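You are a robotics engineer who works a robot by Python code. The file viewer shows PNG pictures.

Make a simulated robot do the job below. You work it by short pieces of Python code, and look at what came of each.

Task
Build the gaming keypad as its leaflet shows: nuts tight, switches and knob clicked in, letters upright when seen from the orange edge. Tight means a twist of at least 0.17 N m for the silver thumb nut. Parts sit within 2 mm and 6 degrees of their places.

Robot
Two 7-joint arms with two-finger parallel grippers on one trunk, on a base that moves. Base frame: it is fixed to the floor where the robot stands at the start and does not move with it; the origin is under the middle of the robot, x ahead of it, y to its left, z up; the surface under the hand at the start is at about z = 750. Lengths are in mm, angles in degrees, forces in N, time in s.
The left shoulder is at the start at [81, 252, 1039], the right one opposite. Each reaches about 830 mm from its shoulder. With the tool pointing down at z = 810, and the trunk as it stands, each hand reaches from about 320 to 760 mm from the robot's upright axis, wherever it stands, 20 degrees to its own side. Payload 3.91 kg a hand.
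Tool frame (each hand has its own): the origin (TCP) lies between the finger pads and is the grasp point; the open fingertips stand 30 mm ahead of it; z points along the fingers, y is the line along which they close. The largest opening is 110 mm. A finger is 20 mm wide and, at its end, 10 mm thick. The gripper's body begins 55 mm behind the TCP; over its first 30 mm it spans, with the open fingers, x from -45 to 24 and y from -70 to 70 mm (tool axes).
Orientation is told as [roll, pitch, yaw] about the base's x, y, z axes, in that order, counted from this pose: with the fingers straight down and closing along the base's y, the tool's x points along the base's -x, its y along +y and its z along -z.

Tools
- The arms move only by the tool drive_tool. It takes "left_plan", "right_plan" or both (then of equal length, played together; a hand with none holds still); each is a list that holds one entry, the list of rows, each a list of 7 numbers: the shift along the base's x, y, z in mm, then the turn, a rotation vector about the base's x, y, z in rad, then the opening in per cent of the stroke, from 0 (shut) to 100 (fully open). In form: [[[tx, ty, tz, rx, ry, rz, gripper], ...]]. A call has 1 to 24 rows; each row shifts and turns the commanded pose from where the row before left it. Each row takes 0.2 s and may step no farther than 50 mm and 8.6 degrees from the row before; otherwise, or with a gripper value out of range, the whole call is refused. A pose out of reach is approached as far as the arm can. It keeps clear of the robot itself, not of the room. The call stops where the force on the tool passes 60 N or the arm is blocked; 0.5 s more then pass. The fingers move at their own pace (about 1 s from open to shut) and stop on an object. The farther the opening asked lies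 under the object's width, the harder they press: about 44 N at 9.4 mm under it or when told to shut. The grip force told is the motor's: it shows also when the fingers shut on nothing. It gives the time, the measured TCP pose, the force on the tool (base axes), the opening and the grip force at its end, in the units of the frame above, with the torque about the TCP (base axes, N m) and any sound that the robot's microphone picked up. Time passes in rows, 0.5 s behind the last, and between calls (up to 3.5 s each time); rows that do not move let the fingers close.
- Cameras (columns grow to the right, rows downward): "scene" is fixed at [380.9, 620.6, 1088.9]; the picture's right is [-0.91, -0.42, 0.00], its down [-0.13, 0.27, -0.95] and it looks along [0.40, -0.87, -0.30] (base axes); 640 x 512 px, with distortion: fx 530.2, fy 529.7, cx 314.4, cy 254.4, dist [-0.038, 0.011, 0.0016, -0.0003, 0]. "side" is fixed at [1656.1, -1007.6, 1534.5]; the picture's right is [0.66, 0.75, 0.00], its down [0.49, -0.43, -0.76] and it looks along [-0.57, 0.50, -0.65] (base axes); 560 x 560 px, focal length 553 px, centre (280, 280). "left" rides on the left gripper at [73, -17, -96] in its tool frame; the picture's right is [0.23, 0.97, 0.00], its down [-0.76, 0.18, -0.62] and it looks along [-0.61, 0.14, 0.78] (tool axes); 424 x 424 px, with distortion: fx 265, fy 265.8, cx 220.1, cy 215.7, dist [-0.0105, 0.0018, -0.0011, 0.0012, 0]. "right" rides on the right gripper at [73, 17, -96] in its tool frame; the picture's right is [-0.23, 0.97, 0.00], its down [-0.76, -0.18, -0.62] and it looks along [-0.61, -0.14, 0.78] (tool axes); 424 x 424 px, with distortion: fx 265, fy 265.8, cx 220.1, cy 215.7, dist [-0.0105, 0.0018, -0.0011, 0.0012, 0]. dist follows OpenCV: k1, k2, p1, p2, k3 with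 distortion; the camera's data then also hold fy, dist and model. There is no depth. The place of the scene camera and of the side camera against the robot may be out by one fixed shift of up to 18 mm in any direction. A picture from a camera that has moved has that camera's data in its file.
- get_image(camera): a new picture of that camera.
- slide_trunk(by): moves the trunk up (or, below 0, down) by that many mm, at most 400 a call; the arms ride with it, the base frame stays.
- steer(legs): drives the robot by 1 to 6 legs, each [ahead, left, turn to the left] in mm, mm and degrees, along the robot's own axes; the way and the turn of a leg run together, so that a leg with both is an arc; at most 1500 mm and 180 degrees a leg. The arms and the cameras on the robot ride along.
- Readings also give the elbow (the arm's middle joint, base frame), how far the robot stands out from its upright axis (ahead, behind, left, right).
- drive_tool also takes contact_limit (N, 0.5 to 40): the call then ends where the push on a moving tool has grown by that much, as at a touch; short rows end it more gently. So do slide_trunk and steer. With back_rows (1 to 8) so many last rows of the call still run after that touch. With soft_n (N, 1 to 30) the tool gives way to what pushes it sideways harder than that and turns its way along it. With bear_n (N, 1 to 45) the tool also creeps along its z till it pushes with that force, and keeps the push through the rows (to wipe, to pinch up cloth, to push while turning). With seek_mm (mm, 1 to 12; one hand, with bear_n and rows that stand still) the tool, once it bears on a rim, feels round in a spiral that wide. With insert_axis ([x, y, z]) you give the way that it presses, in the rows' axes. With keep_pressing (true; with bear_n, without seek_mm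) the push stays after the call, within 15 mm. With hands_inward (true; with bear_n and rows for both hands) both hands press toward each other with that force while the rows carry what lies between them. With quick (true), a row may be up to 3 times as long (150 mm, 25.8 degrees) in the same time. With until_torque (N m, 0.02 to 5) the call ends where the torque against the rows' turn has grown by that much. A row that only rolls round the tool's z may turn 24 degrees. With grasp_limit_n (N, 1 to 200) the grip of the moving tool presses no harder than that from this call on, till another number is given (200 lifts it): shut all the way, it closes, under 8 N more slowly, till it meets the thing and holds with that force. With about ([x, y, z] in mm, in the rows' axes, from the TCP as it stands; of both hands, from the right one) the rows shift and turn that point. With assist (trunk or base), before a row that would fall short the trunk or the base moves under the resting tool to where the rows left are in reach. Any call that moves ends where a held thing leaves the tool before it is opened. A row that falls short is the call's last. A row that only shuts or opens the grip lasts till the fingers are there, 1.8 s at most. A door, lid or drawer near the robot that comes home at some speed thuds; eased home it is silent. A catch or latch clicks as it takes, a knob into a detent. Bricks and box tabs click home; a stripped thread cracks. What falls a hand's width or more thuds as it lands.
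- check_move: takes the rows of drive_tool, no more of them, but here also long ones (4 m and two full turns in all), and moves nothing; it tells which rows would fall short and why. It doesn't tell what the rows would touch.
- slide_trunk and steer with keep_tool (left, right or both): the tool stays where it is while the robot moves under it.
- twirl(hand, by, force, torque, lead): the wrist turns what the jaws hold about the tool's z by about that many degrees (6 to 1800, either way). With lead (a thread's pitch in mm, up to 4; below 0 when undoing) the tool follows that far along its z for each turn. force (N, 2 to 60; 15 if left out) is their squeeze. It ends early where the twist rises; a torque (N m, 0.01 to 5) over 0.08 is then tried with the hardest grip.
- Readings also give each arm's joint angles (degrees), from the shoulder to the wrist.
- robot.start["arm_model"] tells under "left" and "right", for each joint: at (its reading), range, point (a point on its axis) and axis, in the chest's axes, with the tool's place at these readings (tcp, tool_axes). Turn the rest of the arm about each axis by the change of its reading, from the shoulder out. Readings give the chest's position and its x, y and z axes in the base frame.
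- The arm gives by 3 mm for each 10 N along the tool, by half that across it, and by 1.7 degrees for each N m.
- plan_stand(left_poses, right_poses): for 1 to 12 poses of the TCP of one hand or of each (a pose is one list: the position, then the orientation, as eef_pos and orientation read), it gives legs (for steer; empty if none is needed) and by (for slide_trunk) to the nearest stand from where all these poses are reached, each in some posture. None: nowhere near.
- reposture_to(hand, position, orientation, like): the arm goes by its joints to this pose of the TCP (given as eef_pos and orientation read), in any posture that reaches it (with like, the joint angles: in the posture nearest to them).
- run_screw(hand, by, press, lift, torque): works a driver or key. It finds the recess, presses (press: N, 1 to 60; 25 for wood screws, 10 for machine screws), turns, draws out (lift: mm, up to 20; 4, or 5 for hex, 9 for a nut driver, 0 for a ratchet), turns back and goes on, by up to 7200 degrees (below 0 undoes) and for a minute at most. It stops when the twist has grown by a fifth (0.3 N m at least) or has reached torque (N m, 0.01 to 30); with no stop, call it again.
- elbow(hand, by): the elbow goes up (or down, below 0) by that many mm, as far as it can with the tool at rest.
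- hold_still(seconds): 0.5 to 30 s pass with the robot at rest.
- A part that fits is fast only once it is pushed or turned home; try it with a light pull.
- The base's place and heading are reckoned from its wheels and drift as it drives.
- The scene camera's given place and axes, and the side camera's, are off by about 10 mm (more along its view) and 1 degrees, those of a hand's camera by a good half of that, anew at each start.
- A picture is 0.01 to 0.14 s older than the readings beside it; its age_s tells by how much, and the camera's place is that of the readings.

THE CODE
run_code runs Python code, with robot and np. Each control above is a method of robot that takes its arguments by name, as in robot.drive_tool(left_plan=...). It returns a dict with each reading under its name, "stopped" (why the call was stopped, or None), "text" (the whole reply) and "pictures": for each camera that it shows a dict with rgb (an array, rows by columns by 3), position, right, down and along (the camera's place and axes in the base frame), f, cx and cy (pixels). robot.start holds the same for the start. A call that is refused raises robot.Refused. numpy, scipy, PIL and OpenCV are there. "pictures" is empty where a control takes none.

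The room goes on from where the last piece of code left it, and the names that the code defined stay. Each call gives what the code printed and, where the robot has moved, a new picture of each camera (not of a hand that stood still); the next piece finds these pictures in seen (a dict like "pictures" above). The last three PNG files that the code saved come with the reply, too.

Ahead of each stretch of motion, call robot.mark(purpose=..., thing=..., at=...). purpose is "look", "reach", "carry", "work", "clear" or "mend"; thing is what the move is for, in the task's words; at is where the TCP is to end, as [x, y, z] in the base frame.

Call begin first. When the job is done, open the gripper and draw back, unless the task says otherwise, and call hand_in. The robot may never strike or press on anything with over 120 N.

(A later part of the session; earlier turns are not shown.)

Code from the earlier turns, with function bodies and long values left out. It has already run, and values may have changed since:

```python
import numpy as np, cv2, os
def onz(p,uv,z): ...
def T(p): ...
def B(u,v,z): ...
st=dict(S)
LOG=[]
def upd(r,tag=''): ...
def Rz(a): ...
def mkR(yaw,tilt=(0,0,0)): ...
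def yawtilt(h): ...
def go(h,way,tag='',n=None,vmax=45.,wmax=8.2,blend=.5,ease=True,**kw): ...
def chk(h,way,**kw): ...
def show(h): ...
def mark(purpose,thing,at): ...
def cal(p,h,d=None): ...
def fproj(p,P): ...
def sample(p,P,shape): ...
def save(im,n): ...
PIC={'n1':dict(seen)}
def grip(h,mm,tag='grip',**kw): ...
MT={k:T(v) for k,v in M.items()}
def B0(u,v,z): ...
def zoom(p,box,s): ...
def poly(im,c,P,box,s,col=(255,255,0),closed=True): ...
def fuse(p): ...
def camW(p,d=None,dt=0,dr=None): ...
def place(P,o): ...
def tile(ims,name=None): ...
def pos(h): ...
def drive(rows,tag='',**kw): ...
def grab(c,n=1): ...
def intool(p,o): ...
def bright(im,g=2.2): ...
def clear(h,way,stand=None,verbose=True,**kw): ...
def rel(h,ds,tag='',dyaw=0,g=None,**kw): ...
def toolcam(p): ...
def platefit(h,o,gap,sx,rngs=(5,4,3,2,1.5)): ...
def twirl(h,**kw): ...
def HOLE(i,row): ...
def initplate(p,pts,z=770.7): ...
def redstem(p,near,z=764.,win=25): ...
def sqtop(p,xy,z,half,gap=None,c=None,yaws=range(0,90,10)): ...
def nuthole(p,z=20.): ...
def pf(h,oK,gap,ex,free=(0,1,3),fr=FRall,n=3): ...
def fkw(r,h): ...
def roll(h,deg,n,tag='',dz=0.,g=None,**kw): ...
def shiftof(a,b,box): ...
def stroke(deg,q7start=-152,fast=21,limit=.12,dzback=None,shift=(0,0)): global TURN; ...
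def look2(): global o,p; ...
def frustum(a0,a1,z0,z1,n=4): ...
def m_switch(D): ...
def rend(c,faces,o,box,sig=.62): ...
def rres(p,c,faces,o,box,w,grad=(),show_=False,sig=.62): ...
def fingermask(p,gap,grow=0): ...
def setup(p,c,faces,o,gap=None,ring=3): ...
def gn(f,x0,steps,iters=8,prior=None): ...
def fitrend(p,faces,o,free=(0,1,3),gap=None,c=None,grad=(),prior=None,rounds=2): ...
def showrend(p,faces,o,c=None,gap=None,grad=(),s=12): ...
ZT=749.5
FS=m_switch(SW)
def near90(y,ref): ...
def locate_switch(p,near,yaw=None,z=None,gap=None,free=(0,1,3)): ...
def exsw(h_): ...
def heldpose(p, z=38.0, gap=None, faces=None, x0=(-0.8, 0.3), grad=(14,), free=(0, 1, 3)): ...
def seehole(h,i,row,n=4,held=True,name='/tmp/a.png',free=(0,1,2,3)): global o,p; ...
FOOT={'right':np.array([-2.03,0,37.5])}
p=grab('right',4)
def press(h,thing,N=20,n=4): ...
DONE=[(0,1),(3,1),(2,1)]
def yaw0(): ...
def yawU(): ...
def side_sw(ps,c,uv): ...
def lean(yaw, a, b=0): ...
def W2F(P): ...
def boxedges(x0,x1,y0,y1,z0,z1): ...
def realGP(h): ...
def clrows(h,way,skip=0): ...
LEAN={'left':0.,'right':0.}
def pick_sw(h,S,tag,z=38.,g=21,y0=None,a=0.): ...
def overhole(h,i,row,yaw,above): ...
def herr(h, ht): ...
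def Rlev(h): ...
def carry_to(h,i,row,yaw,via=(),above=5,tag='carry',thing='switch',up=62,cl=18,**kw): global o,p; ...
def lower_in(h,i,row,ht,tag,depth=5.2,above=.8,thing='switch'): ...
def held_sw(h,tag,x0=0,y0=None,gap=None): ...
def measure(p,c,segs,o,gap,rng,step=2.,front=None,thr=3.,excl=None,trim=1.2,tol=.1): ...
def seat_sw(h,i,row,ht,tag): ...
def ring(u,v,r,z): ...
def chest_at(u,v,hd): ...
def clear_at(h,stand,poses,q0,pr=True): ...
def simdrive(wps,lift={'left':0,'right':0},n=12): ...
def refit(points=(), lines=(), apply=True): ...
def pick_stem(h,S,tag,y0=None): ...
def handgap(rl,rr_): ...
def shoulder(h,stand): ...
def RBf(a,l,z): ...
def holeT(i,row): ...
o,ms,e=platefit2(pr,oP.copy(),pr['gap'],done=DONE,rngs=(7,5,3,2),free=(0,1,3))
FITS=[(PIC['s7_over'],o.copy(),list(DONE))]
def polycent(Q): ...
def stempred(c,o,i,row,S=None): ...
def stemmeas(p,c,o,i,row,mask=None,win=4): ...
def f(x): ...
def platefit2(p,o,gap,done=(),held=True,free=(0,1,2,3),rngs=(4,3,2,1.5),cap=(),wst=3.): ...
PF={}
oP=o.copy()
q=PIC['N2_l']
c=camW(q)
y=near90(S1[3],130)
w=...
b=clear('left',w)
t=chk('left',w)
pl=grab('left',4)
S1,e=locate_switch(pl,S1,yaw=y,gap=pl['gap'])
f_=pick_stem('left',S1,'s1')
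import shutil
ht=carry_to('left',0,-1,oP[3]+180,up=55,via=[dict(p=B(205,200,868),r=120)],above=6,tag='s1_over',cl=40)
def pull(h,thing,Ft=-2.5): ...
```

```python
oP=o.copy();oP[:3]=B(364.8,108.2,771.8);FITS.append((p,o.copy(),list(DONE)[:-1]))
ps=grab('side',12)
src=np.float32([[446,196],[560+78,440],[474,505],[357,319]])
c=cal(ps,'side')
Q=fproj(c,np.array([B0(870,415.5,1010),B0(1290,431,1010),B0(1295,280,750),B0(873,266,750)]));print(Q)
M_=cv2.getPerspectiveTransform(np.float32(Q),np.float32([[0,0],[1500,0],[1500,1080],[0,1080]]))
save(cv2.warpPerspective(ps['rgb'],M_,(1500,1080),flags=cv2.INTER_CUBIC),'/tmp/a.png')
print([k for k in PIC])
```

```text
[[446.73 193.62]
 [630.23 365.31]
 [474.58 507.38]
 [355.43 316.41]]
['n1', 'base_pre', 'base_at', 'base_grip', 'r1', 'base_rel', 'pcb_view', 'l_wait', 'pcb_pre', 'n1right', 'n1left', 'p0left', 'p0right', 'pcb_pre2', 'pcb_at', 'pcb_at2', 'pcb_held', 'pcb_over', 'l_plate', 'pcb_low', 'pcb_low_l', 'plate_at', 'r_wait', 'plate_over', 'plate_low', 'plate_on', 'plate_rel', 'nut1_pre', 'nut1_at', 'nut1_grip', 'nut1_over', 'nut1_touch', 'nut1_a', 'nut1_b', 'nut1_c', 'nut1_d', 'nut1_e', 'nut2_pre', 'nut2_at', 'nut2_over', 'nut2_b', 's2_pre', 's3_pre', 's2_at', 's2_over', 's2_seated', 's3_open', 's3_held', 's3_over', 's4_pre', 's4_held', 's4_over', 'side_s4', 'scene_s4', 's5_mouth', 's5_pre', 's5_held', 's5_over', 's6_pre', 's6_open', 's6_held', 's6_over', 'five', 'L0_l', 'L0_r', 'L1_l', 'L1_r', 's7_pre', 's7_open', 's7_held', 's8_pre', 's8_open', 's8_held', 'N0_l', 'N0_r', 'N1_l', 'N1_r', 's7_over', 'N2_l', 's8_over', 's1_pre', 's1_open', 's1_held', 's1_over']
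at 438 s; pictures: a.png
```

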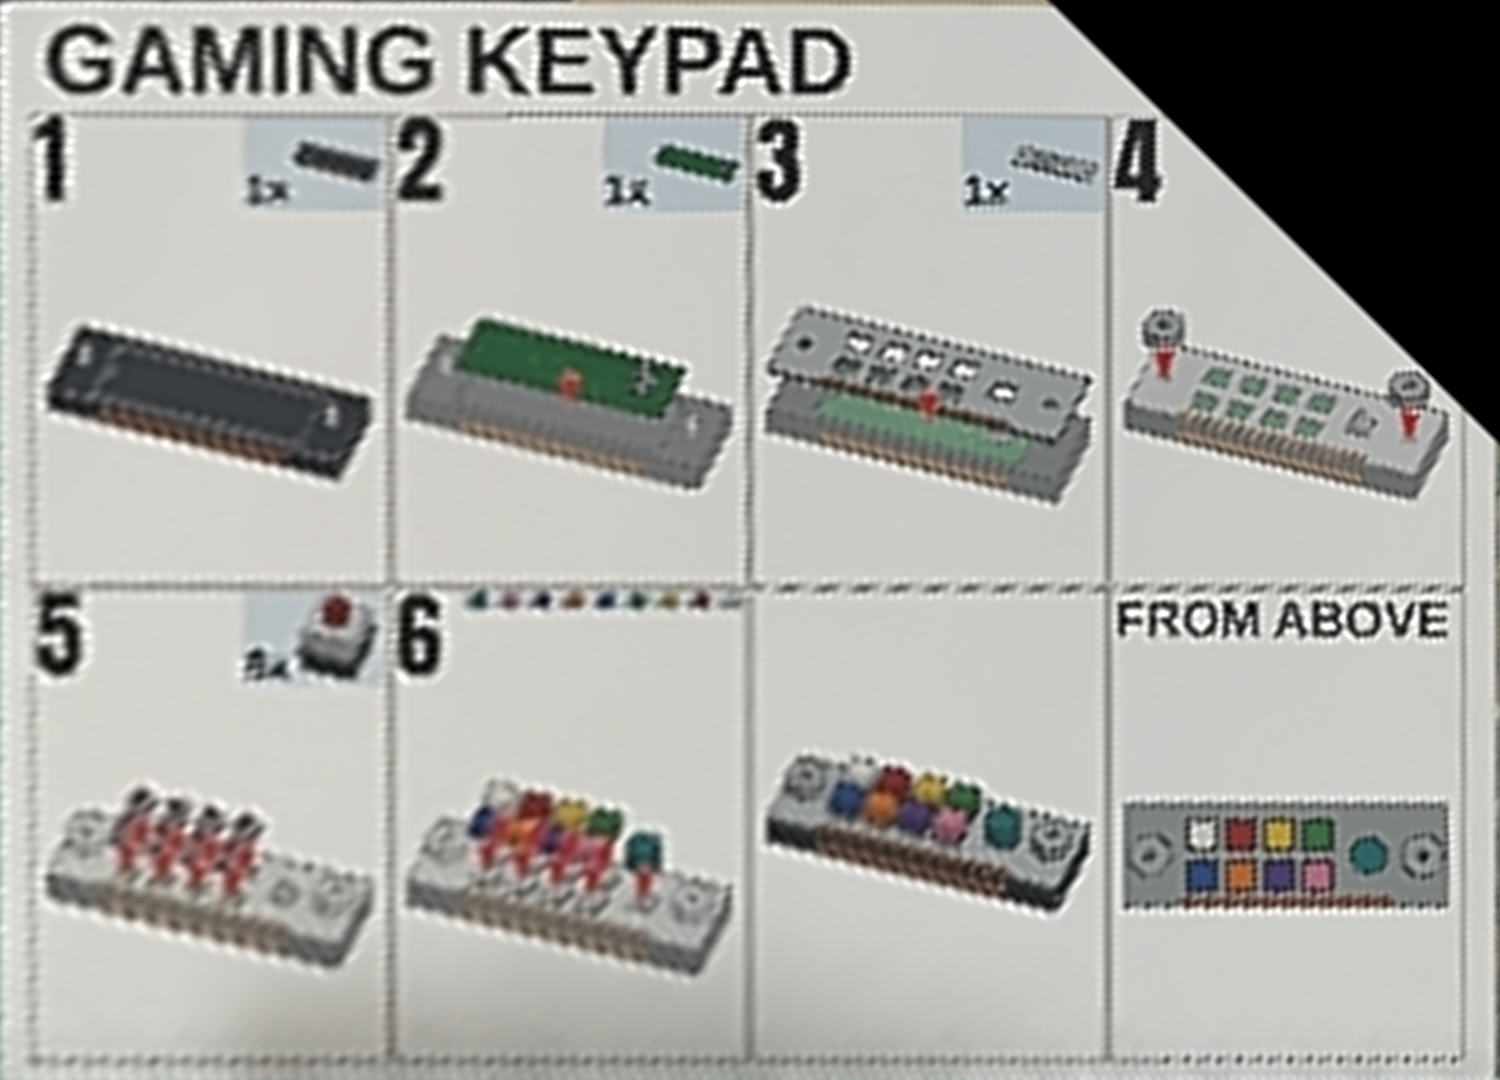

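```python
CAPD=dict(a0=9.,a1=8.,h=10.)
def capfaces(D=None):
    D=CAPD if D is None else D;return frustum(D['a0'],D['a1'],0,D['h'])
def capsetup(p,c,o,gap,D=None,ring=3):
    D=CAPD if D is None else D
    box,w=setup(p,c,capfaces(D),o,gap,ring)
    m=np.zeros(p['rgb'].shape[:2],np.uint8);k=min(5.6,D['a1']-2)
    cv2.fillConvexPoly(m,fproj(c,place([(-k,-k,D['h']),(k,-k,D['h']),(k,k,D['h']),(-k,k,D['h'])],o)).round().astype(np.int32),1)
    return box,w*(1-m[box[1]:box[3],box[0]:box[2]])
def fitcap(p,o,free=(0,1,3),gap=None,c=None,rounds=2,D=None,prior=None):
    c=camW(p) if c is None else c;o=np.array(o,float);free=list(free);stp=np.array([.15,.15,.3,1,1.5,1.5])[free];Fc=capfaces(D)
    for k in range(rounds):
        box,w=capsetup(p,c,o,gap,D)
        def f(x):
            oo_=o.copy();oo_[free]=x;return rres(p,c,Fc,oo_,box,w,(4,))
        o[free],e=gn(f,o[free],stp,prior=prior)
    return o,e
def findcap(p,px_,gap=None,yaws=range(0,90,15),c=None):
    c=camW(p) if c is None else c;g=onz(c,px_,ZT+CAPD['h']*.7)
    R_=[fitcap(p,[g[0],g[1],ZT,y],gap=gap,c=c) for y in yaws];return min(R_,key=lambda x:x[1])
def showcap(p,o,gap=None,c=None,s=8):
    c=camW(p) if c is None else c;box,w=capsetup(p,c,o,gap);im=zoom(p,box,s);im=bright(im,200/np.percentile(im,98));raw=im.copy()
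    for fc in capfaces(): poly(im,c,place(fc,o),box,s,(255,255,0),True)
    return np.vstack([raw,im])
PIC['s1_in']=p
V=[(PIC['s1_over'],(304,155)),(PIC['s1_in'],(308,166)),(PIC['s7_over'],(138,148)),(PIC['s6_over'],(103,78)),(PIC['s4_pre'],(139,31)),(PIC['s4_held'],(128,48)),(PIC['s3_held'],(72,264)),(PIC['s3_pre'],(91,230))]
OO=[findcap(q,px_)[0] for q,px_ in V]
for it in range(2):
    S_=[capsetup(q,camW(q),oo,None) for (q,_),oo in zip(V,OO)];Cs=[camW(q) for q,_ in V]
    def f(x):
        D=dict(a0=x[0],a1=x[1],h=x[2]);Fc=capfaces(D)
        return np.concatenate([rres(q,c,Fc,np.r_[x[3+3*k:5+3*k],ZT,x[5+3*k]],*S_[k],(4,)) for k,((q,_),c) in enumerate(zip(V,Cs))])
    x,e=gn(f,np.r_[CAPD['a0'],CAPD['a1'],CAPD['h'],np.concatenate([oo[[0,1,3]] for oo in OO])],np.r_[.15,.15,.3,np.tile([.15,.15,1],len(V))])
    CAPD=dict(a0=x[0],a1=x[1],h=x[2]);OO=[np.r_[x[3+3*k:5+3*k],ZT,x[5+3*k]] for k in range(len(V))];print(CAPD,e)
tile([showcap(q,oo,s=4) for (q,_),oo in zip(V,OO)],'/tmp/a.png')
```

```text
{'a0': np.float64(8.556871502696756), 'a1': np.float64(7.841054814316951), 'h': np.float64(9.708125458280184)} 4.4979938327197475
{'a0': np.float64(8.534151635948275), 'a1': np.float64(7.830435781901678), 'h': np.float64(9.674649142835927)} 4.617091365033366
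at 438 s; pictures: a.png
```

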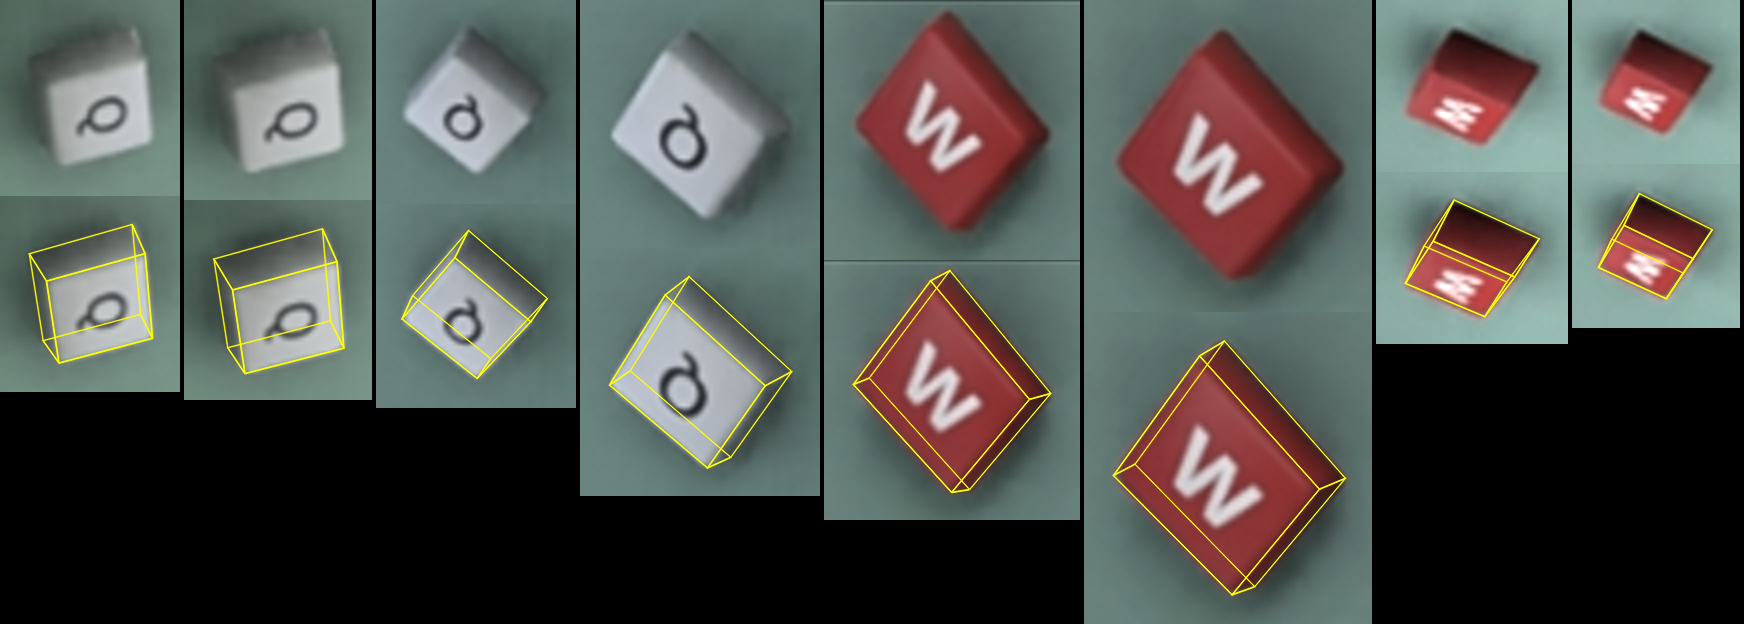

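```python
def captop(p,o,c=None,n=160,R_=10.):
    c=camW(p) if c is None else c;g=np.linspace(-R_,R_,n);X,Y=np.meshgrid(g,-g)
    im=sample(c,place(np.c_[X.ravel(),Y.ravel(),np.full(n*n,CAPD['h'])],o),X.shape);return bright(im,215/np.percentile(im,99))
CP_={}
ims=[]
for nm,k,px_,U_ in(('white','s1_over',(304,155),yawU()),('pink','N2_l',(207.5,75),yawU()),('blue','N2_l',(347,106),yawU()),('orange','N2_l',(291,168),yawU()),('green','N1_l',(159.5,150),yawU()),('red','s4_pre',(139,31),-24.55),('yellow','s7_pre',(297,246),-21.45)):
    oo,e=findcap(PIC[k],px_);oo[3]=(oo[3]-U_)%90+U_;CP_[nm]=(k,oo,U_);print(nm,T(oo[:3]),'table yaw %.1f'%(oo[3]-U_),round(e,1))
    im=captop(PIC[k],oo,n=220);cv2.putText(im,nm,(2,14),0,.5,(255,255,0),1);ims.append(im)
tile(ims,'/tmp/a.png')
```

```text
white [296.65  59.94 749.5 ] table yaw 9.8 4.9
pink [202.67 370.28 749.5 ] table yaw 21.6 2.1
blue [ 58.44 316.27 749.5 ] table yaw 10.1 2.6
orange [ 59.41 406.35 749.5 ] table yaw 76.0 2.3
green [174.09 517.67 749.5 ] table yaw 57.9 1.8
red [695.47  -4.48 749.5 ] table yaw 13.3 3.8
yellow [829.61 460.04 749.5 ] table yaw 19.1 5.2
at 438 s; pictures: a.png
```

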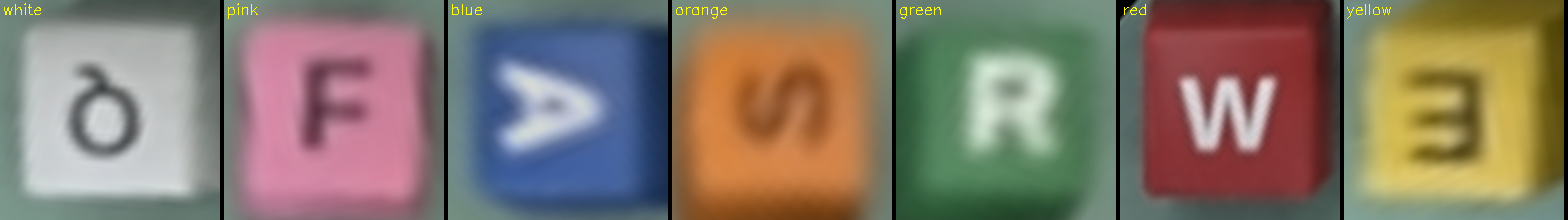

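```python
TH_={'white':189.8,'pink':21.6,'blue':-79.9,'orange':166.,'green':57.9,'red':13.3,'yellow':199.1}
CAP={nm:np.r_[CP_[nm][1][:3],TH_[nm]+yawU()] for nm in('white','pink','blue','orange','green')}
C=CAP['orange'];y=76+yawU()
w=[dict(d=[0,0,40],r=30),dict(p=B(200,230,856),r=110,g=20),dict(p=np.r_[C[:2],ZT+82]+Rz(yawU())@[14,-14,0],yaw=y,tilt=[0,0,0],g=25,r=20),dict(p=np.r_[C[:2],ZT+64])]
b=clear('left',w);t=chk('left',w);print(t);assert 'every row' in t and min(v[0] for v in b.values())>40
mark('clear','switch',pos('left')+[0,0,40])
grip('left',10)
mark('reach','orange keycap',np.r_[C[:2],ZT+36])
go('left',w,'orange_pre');show('left')
pl=grab('left',16);PIC['orange_pre']=pl
C,e=fitcap(pl,C,gap=pl['gap']);print(T(C[:3]),C[3]-yawU(),e,intool(pl,C))
tile([showcap(pl,C),captop(pl,C,n=500,R_=9),cv2.resize(pl['rgb'],None,fx=1.5,fy=1.5)],'/tmp/a.png')
import glob;print([f for f in glob.glob('/usr/share/fonts/**/*.[ot]tf',recursive=True)][:40])
```

```text
left clearance {'upper': (155, 0), 'elbow': (146, 0), 'fore': (110, 1), 'wrist': (123, 3), 'body': (83, 3), 'fing': (89, 3)} of 16 ik err 0.0 q [72.0, 78.0, -92.0, 138.0, -127.0, 71.0, -26.0] elbow [ -24.  679. 1122.]
every row is in reach
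left uvz [ 59.08 403.13 814.03] yaw 54.4 tilt [ 0.27 -0.31] F [-0.5, -0.2, -0.7] Tq [0.05, -0.01, -0.04] gap 24.1 grip 0.1 q [69.4, 77.1, -88.9, 138.5, -127.6, 72.2, -25.5] elbow [ -25.39  678.15 1116.5 ]
[ 59.24 405.45 749.5 ] 165.43276419070287 5.199713990484148 [-2.07  0.78 64.42]
[]
at 442 s; pictures: scene, left, side, a.png
```

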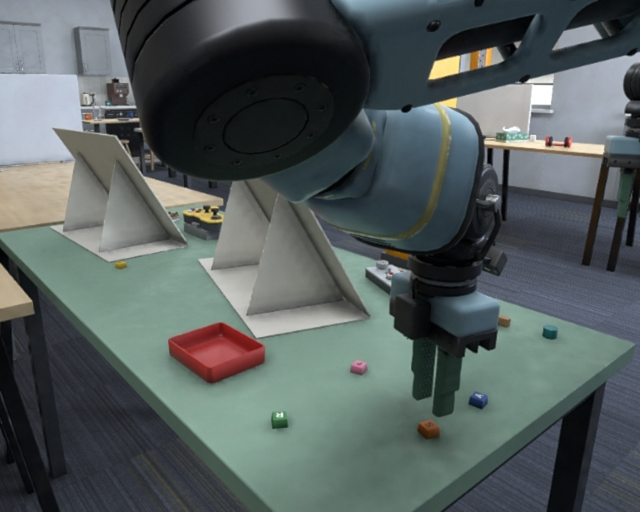

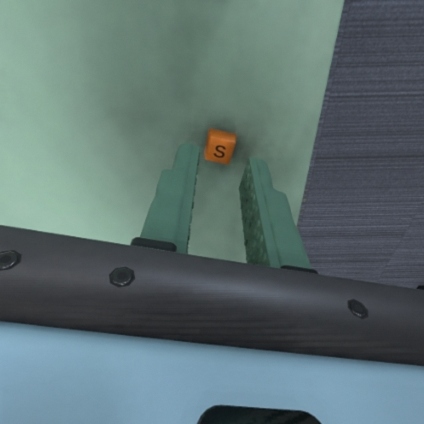

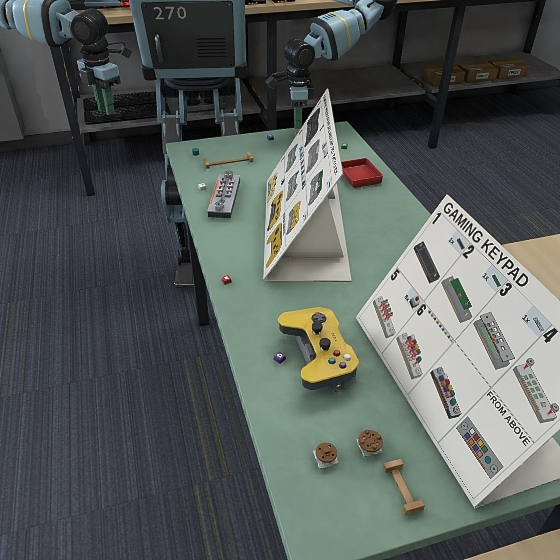

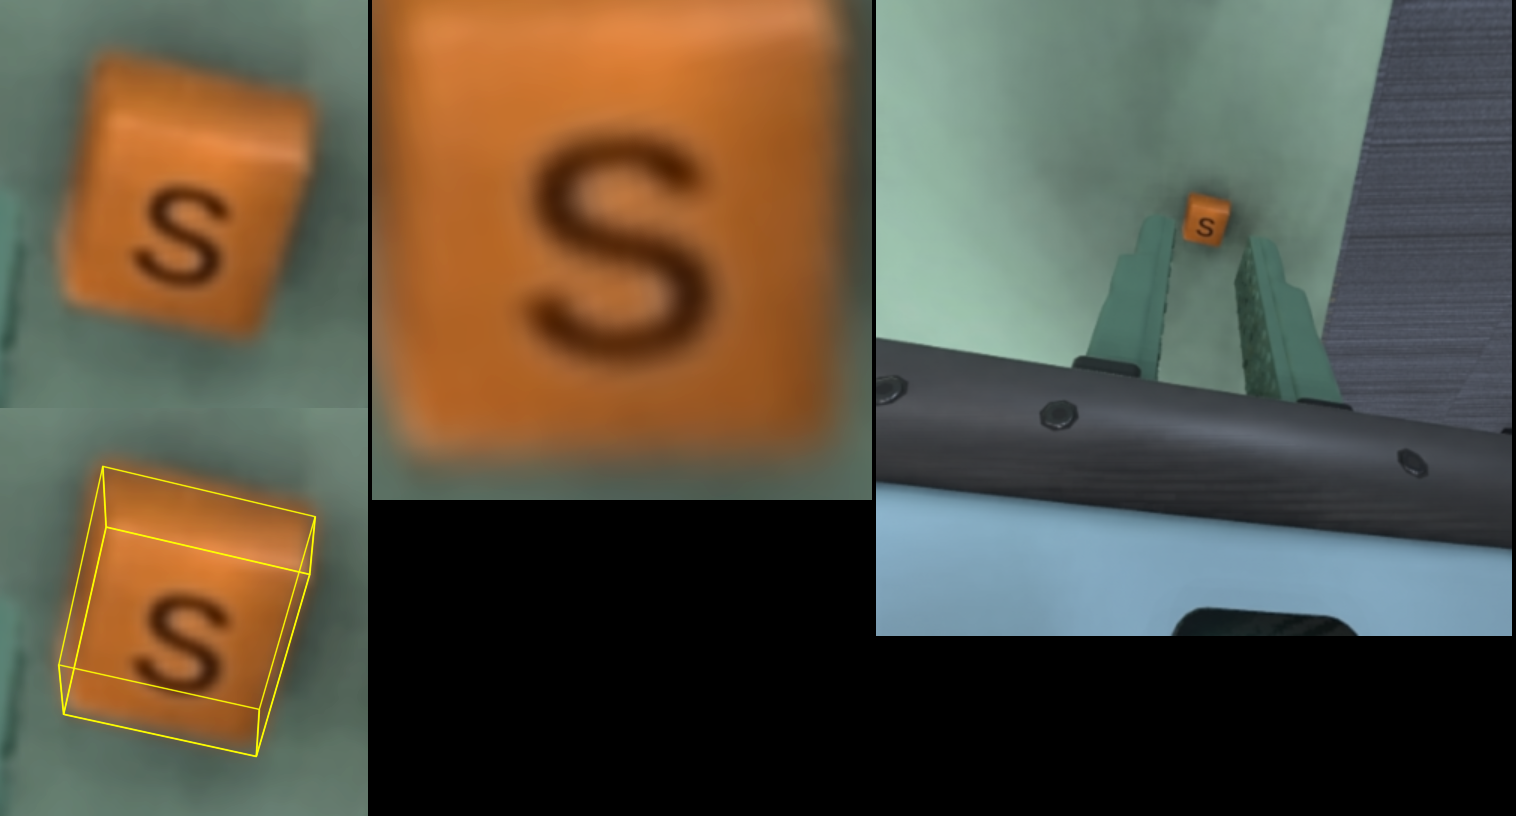

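```python
def s_asym(p,o):
    n=240;im=captop(p,o,n=n,R_=6).astype(float)[...,0];bg=cv2.GaussianBlur(cv2.dilate(im,np.ones((45,45))),(0,0),12);d=np.clip(1-im/bg-.15,0,None)
    yy,xx=np.mgrid[:n,:n]*12/n;cy=(d*yy).sum()/d.sum();out=[]
    for m in(yy<cy,yy>=cy):
        w=d*m;cx=(w*xx).sum()/w.sum();out.append(round(float(np.sqrt((w*(xx-cx)**2).sum()/w.sum())),3))
    return out
print('spread top,bottom',s_asym(pl,C),'far views',s_asym(PIC['N2_l'],CAP['orange']))
CAP['orange']=C
def pick_cap(h,nm,zg=36.,tag=None,g=24,y0=None):
    tag=nm if tag is None else tag;C=CAP[nm];y0={'left':.45,'right':0.}[h] if y0 is None else y0
    yaw=near90(C[3],yawtilt(h)[0]);R=mkR(yaw);G=np.r_[C[:2],ZT+zg]-R@[0,y0,0]
    mark('reach',nm+' keycap',G)
    go(h,[dict(p=G+[0,0,12],yaw=yaw,tilt=[0,0,0],r=6),dict(p=G)],tag+'_down',vmax=14)
    q=grab(h,4);PIC[tag+'_open']=q;Cb,e=fitcap(q,C,gap=q['gap']);it=intool(q,Cb)
    Cz,e=fitcap(q,Cb,gap=q['gap'],free=(0,1,2,3));print('in tool',it.round(2),'free z',intool(q,Cz).round(2),'dyaw %.1f'%(near90(Cb[3],yaw)-yawtilt(h)[0]),'F',st[h+'_force'])
    if abs(it[1]-y0)>2.8 or abs(it[0])>3 or st[h+'_force'][2]>3: print('NOT CLOSING');return None
    grip(h,0);show(h)
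    q=grab(h,4);PIC[tag+'_held']=q;t_,R_=fuse(q);C0=np.r_[t_+R_@[it[0],y0,it[2]],near90(yawtilt(h)[0],C[3])];C0[2]=ZT
    Ch,e=fitcap(q,C0,gap=q['gap']);ih=intool(q,Ch);print('held',ih.round(2),'dyaw %.1f'%(near90(Ch[3],yaw)-yawtilt(h)[0]))
    tile([showcap(PIC[tag+'_open'],Cb),showcap(q,Ch)],'/tmp/b.png')
    FOOT[h]=np.array([(it[0]+ih[0])/2,y0,(it[2]+ih[2])/2]);LEAN[h]=0.;DTH[h]=np.round((C[3]-yaw)/90)*90;return FOOT[h]
DTH={}
print(pick_cap('left','orange'),DTH)
```

```text
spread top,bottom [1.625, 1.825] far views [1.407, 1.784]
in tool [ 1.08  0.88 35.87] free z [ 0.88  0.98 36.3 ] dyaw -0.2 F [-0.4, 0.7, -0.3]
left uvz [ 60.46 406.37 787.88] yaw 53.4 tilt [0.12 0.16] F [-1.3, 0.9, 7.2] Tq [0.02, 0.03, 0.0] gap 14.8 grip 44.1 q [66.8, 75.5, -90.1, 134.4, -130.1, 68.7, -27.3] elbow [ -20.81  673.73 1105.4 ]
held [ 1.02  0.45 38.46] dyaw 0.4
[ 1.05  0.45 37.17] {'left': np.float64(90.0)}
at 444 s; pictures: scene, left, side, b.png
```

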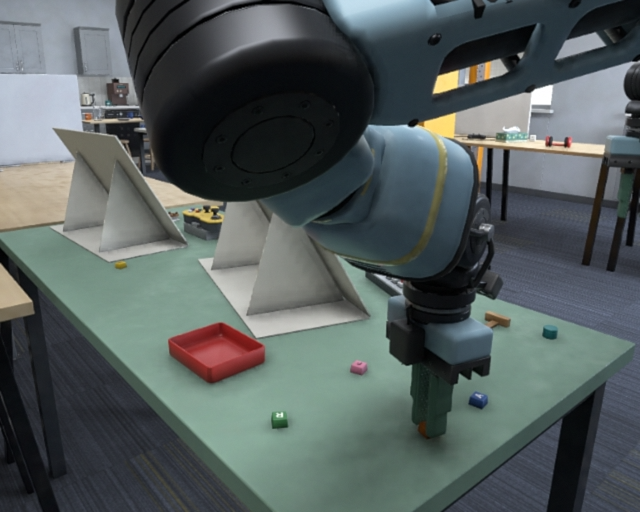

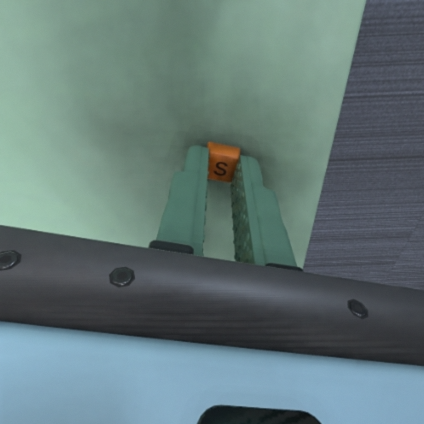

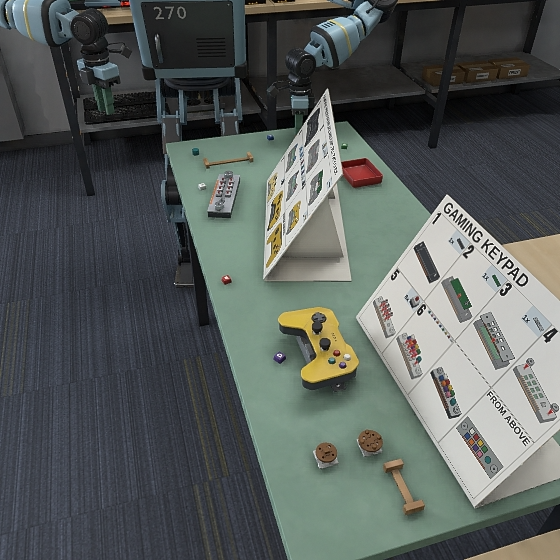

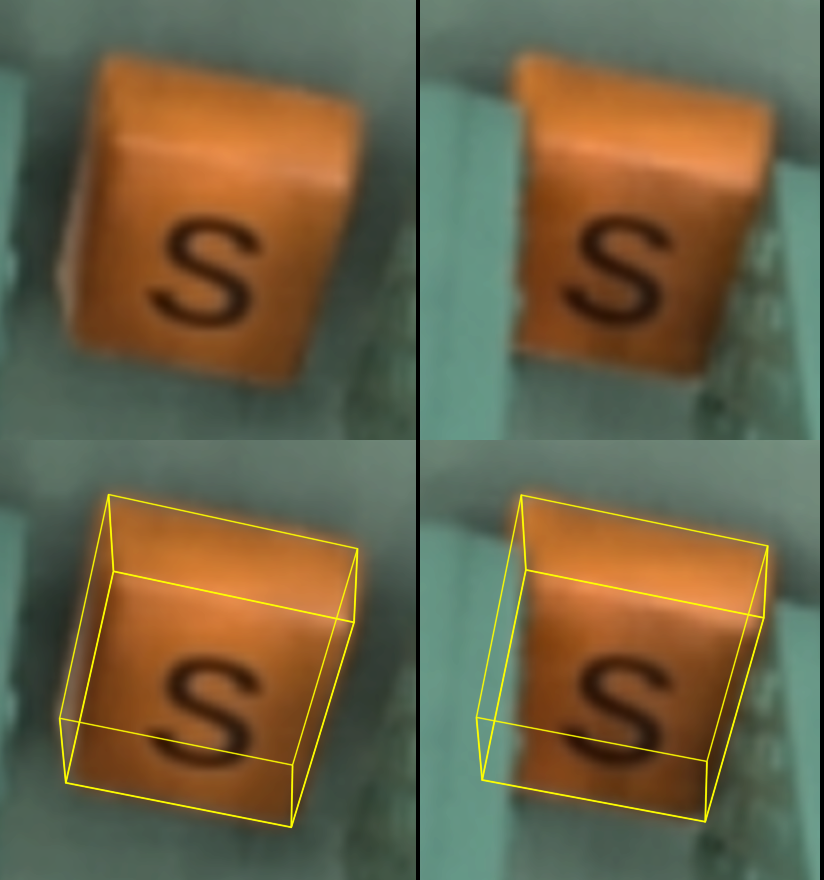

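```python
sc_=grab('scene',8);cs=cal(sc_,'scene');box=(405,400,460,450)
im=bright(zoom(sc_,box,14),1.5)
q0,q1=PIC['orange_open'],PIC['orange_held']
tile([im,zoom(q0,(185,130,265,200),7),zoom(q1,(185,130,265,200),7)],'/tmp/a.png')
for t_,r_ in LOG[-3:]: print(t_,r_['left_eef_pos'],r_['left_force'],r_['left_finger_gap'],r_['left_joint angles'],r_['time_s'])
r=upd(robot.hold_still(seconds=1));show('left');print(st['left_mean force'],st['left_eef_pos'])
Cz,e=fitcap(q1,np.r_[fuse(q1)[0]+fuse(q1)[1]@[1.02,.45,38.4],C[3]],gap=q1['gap'],free=(0,1,2,3));print(intool(q1,Cz))
```

```text
orange_pre [462.4, 126.4, 814.1] [-0.5, -0.2, -0.7] 24.1 [69.4, 77.1, -88.9, 138.5, -127.6, 72.2, -25.5] 442.1
orange_down [464.9, 129.9, 785.1] [-0.4, 0.7, -0.3] 24.1 [66.6, 75.3, -90.2, 134.1, -130.4, 68.5, -27.2] 443.2
grip [465.1, 129.3, 787.9] [-1.3, 0.9, 7.2] 14.8 [66.8, 75.5, -90.1, 134.4, -130.1, 68.7, -27.3] 443.8
left uvz [ 60.8  406.52 787.96] yaw 53.4 tilt [0.12 0.16] F [-0.8, 0.4, 6.8] Tq [0.01, 0.06, -0.02] gap 14.7 grip 44.3 q [66.8, 75.5, -90.1, 134.5, -130.0, 68.7, -27.3] elbow [ -20.81  673.73 1105.4 ]
[-1.04, 0.8, 7.21] [465.1, 129.3, 787.9]
[-4.22  2.25 50.57]
at 445 s; pictures: scene, side, a.png
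```

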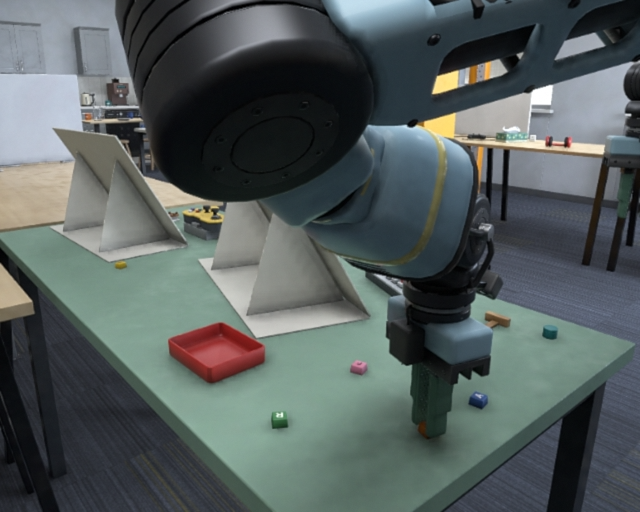

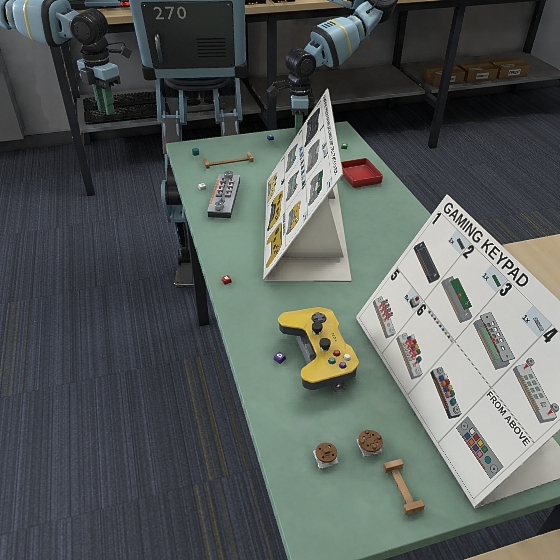

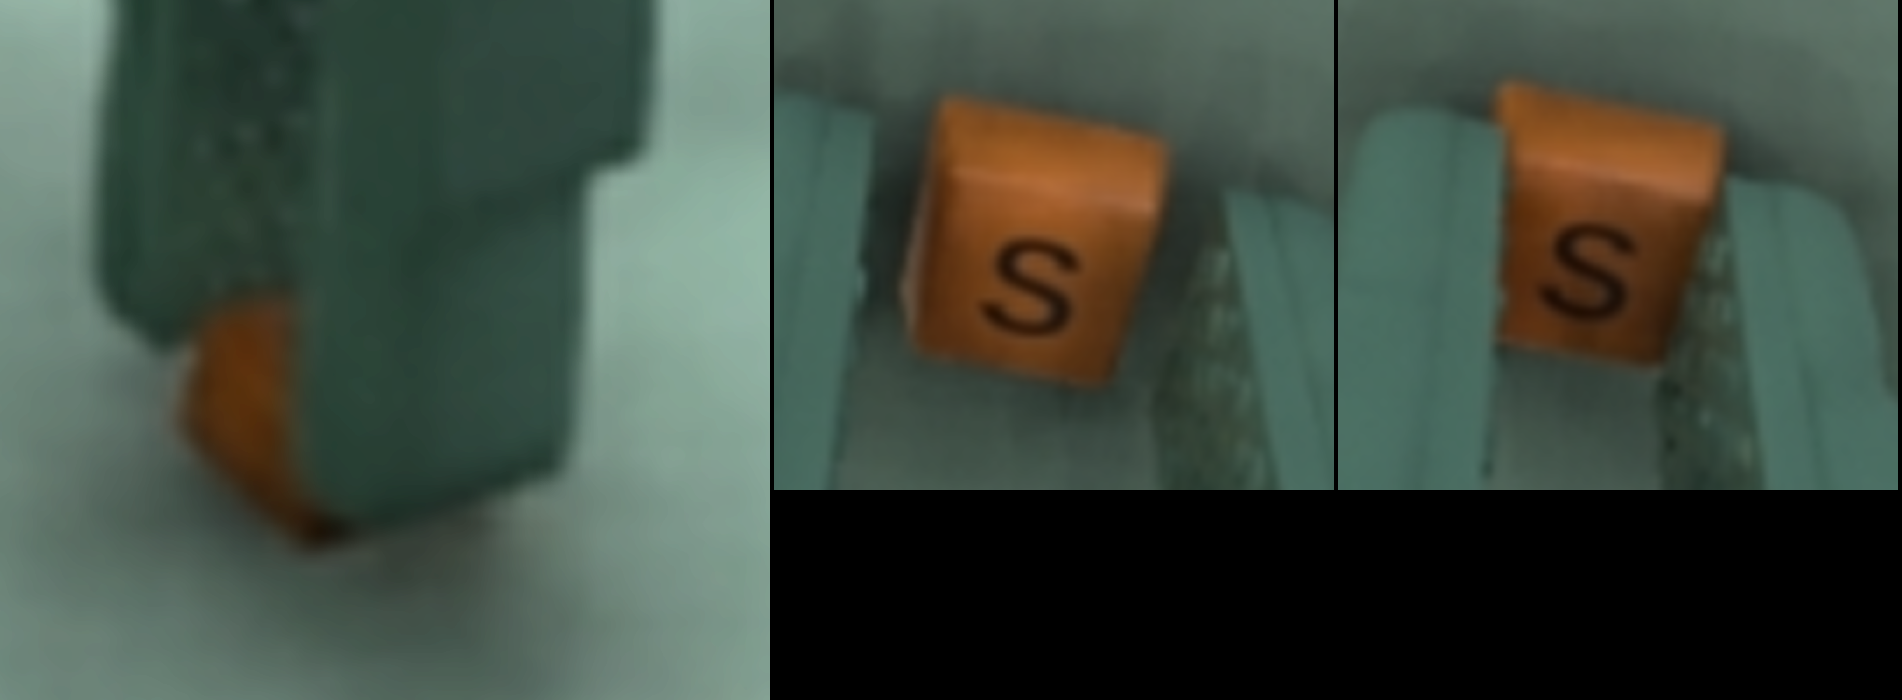

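```python
mark('carry','orange keycap',pos('left')+[0,0,2.4])
rel('left',[[0,0,.8]]*3+[[0,0,0]]*2,'orange_ease');show('left');print(st['left_mean force'],st['left_eef_pos'])
q2=grab('left',4)
tile([zoom(q1,(185,130,265,200),7),zoom(q2,(185,130,265,200),7)],'/tmp/a.png')
```

```text
STOPPED: stopped in row 4 (left hand): the force on the tool passed its limit at 91 N (the readings are from after the stop); the commanded pose is now the measured one
left uvz [ 61.54 406.91 790.1 ] yaw 53.4 tilt [-0.02  0.14] F [-0.3, 0.4, 0.1] Tq [0.02, 0.01, -0.03] gap 0.1 grip 30.5 q [67.0, 76.0, -89.8, 135.0, -129.7, 68.9, -27.4] elbow [ -24.92  678.87 1112.8 ]
[-1.04, 0.8, 7.21] [466.3, 129.4, 790.1]
at 446 s; hardest force stop 91 N; pictures: scene, left, side, a.png
```

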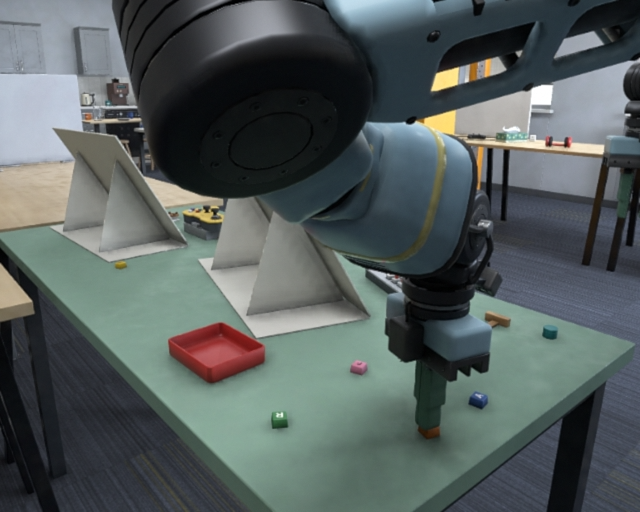

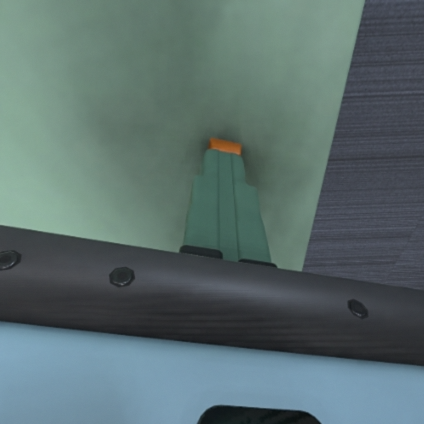

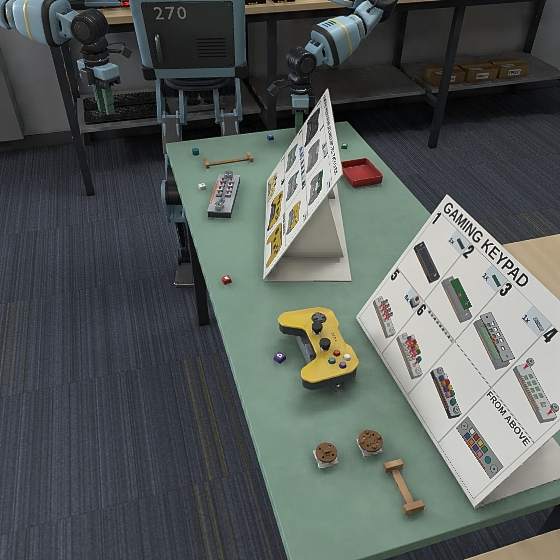

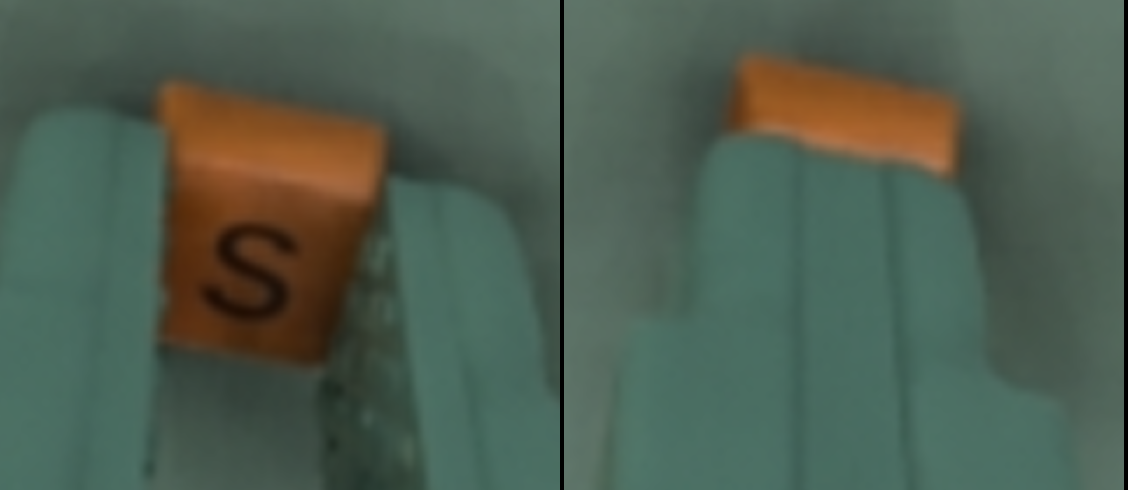

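```python
mark('mend','orange keycap',np.r_[C[:2],ZT+33])
drive({'left':[[0,0,2.,0,0,0,0.],[0,0,1.,0,0,0,24/1.1],[0,0,0,0,0,0,24/1.1]]},'reopen',grasp_limit_n=8);show('left')
q=grab('left',4);C,e=fitcap(q,C,gap=q['gap']);print(T(C[:3]),C[3]-yawU(),e,intool(q,C));CAP['orange']=C
yaw=near90(C[3],yawtilt('left')[0]);G=np.r_[C[:2],ZT+32.8]-mkR(yaw)@[0,.45,0]
assert st['left_finger_gap']>22 and np.linalg.norm(G[:2]-pos('left')[:2])<4
go('left',[dict(p=G+[0,0,7],yaw=yaw,tilt=[0,0,0],r=3),dict(p=G)],'orange_down2',vmax=6);show('left')
q0=grab('left',4);Cb,e=fitcap(q0,C,gap=q0['gap']);print(intool(q0,Cb))
grip('left',0);show('left')
rel('left',[[0,0,0]]*3,'wait');show('left');print(st['left_mean force'])
q1=grab('left',4)
tile([zoom(q0,(185,130,265,200),7),zoom(q1,(185,130,265,200),7)],'/tmp/a.png')
```

```text
left uvz [ 61.07 407.18 794.01] yaw 53.4 tilt [-0.02  0.14] F [0.8, 0.0, -0.5] Tq [0.02, 0.03, 0.01] gap 24.0 grip 0.0 q [67.2, 76.2, -89.6, 135.6, -129.5, 69.3, -27.2] elbow [ -25.18  676.83 1112.5 ]
[ 59.74 405.92 749.5 ] 165.7891477476522 6.870203968159074 [ 1.3   0.56 44.53]
left uvz [ 60.42 406.03 782.23] yaw 53.9 tilt [-0.02  0.14] F [-0.6, 0.2, 0.3] Tq [0.03, 0.02, -0.02] gap 24.0 grip 0.2 q [66.0, 75.1, -90.0, 133.9, -130.9, 68.3, -26.6] elbow [ -19.72  675.03 1105.6 ]
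[ 0.56  0.91 32.81]
left uvz [ 60.44 406.05 782.49] yaw 53.7 tilt [-0.14 -0.02] F [0.2, 0.2, 1.4] Tq [0.03, -0.01, 0.03] gap 16.7 grip 8.4 q [66.0, 75.2, -90.0, 134.0, -130.9, 68.3, -26.6] elbow [ -21.82  674.08 1104.5 ]
left uvz [ 60.33 406.05 782.63] yaw 53.7 tilt [-0.14 -0.02] F [1.1, 0.7, 1.2] Tq [0.01, -0.01, 0.01] gap 16.7 grip 7.6 q [66.0, 75.2, -90.0, 134.0, -130.9, 68.3, -26.6] elbow [ -21.82  674.08 1104.5 ]
[0.13, 0.36, 1.52]
at 449 s; pictures: scene, left, side, a.png
```

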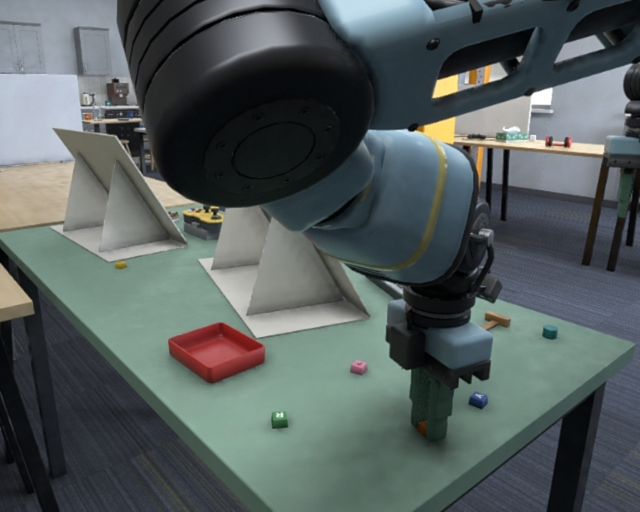

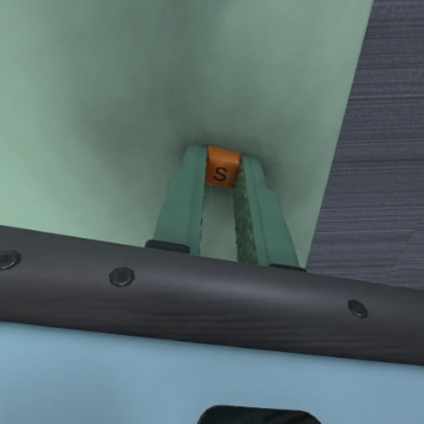

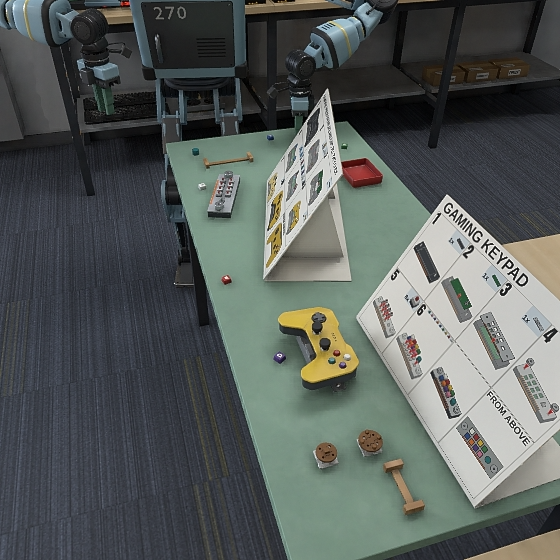

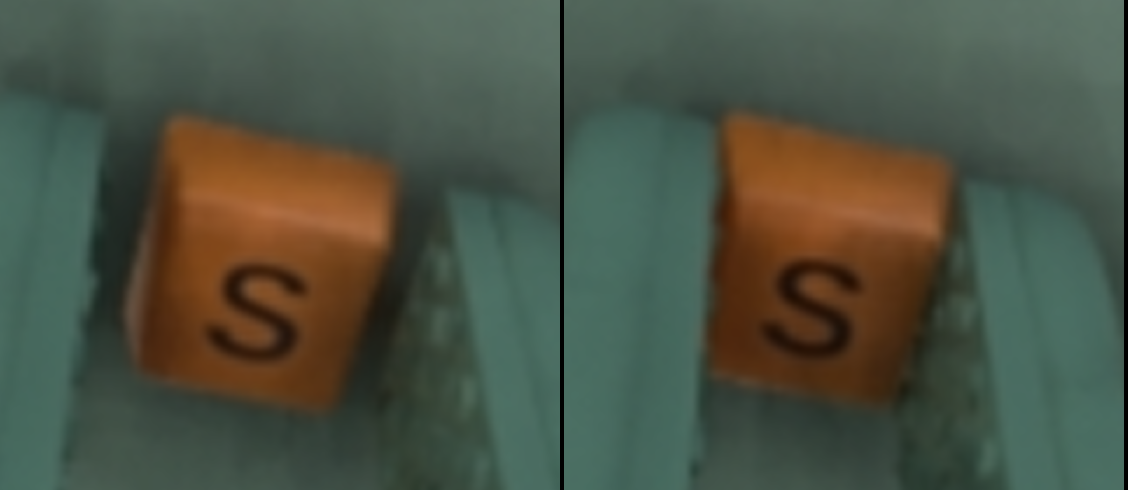

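```python
def letterpos(p,box=(205,155,240,190)):
    im=p['rgb'][box[1]:box[3],box[0]:box[2]].astype(float);r=im[...,0];bg=cv2.GaussianBlur(cv2.dilate(r,np.ones((7,7))),(0,0),2)
    cap=cv2.erode(((im[...,0]-im[...,1])>5).astype(np.uint8),np.ones((3,3)));d=np.clip(1-r/bg-.3,0,None)*cap
    yy,xx=np.mgrid[:d.shape[0],:d.shape[1]];return np.array([(d*xx).sum(),(d*yy).sum()])/d.sum()+box[:2]
print('open',letterpos(q0),'closed',letterpos(q1))
mark('mend','orange keycap',pos('left')+[0,0,2])
rel('left',[[0,0,2.]],'lift2');show('left');q2=grab('left',3);print(letterpos(q2),st['time_s'])
upd(robot.hold_still(seconds=1));q3=grab('left',3);print(letterpos(q3),st['left_mean force'],st['left_finger_gap'],st['time_s'])
tile([zoom(x,(185,130,265,200),6) for x in(q1,q2,q3)],'/tmp/a.png')
```

```text
open [221.55 171.98] closed [220.82 172.02]
left uvz [ 60.22 406.17 785.2 ] yaw 53.7 tilt [-0.08  0.06] F [-0.1, -0.6, -1.0] Tq [-0.01, 0.01, 0.0] gap 16.7 grip 8.1 q [66.0, 75.3, -89.9, 134.2, -130.8, 68.4, -26.6] elbow [ -21.82  674.08 1104.5 ]
[220.61 172.21] 449.9
[220.5  172.06] [-0.08, 0.09, -0.16] 16.7 450.9
at 451 s; pictures: scene, side, a.png
```

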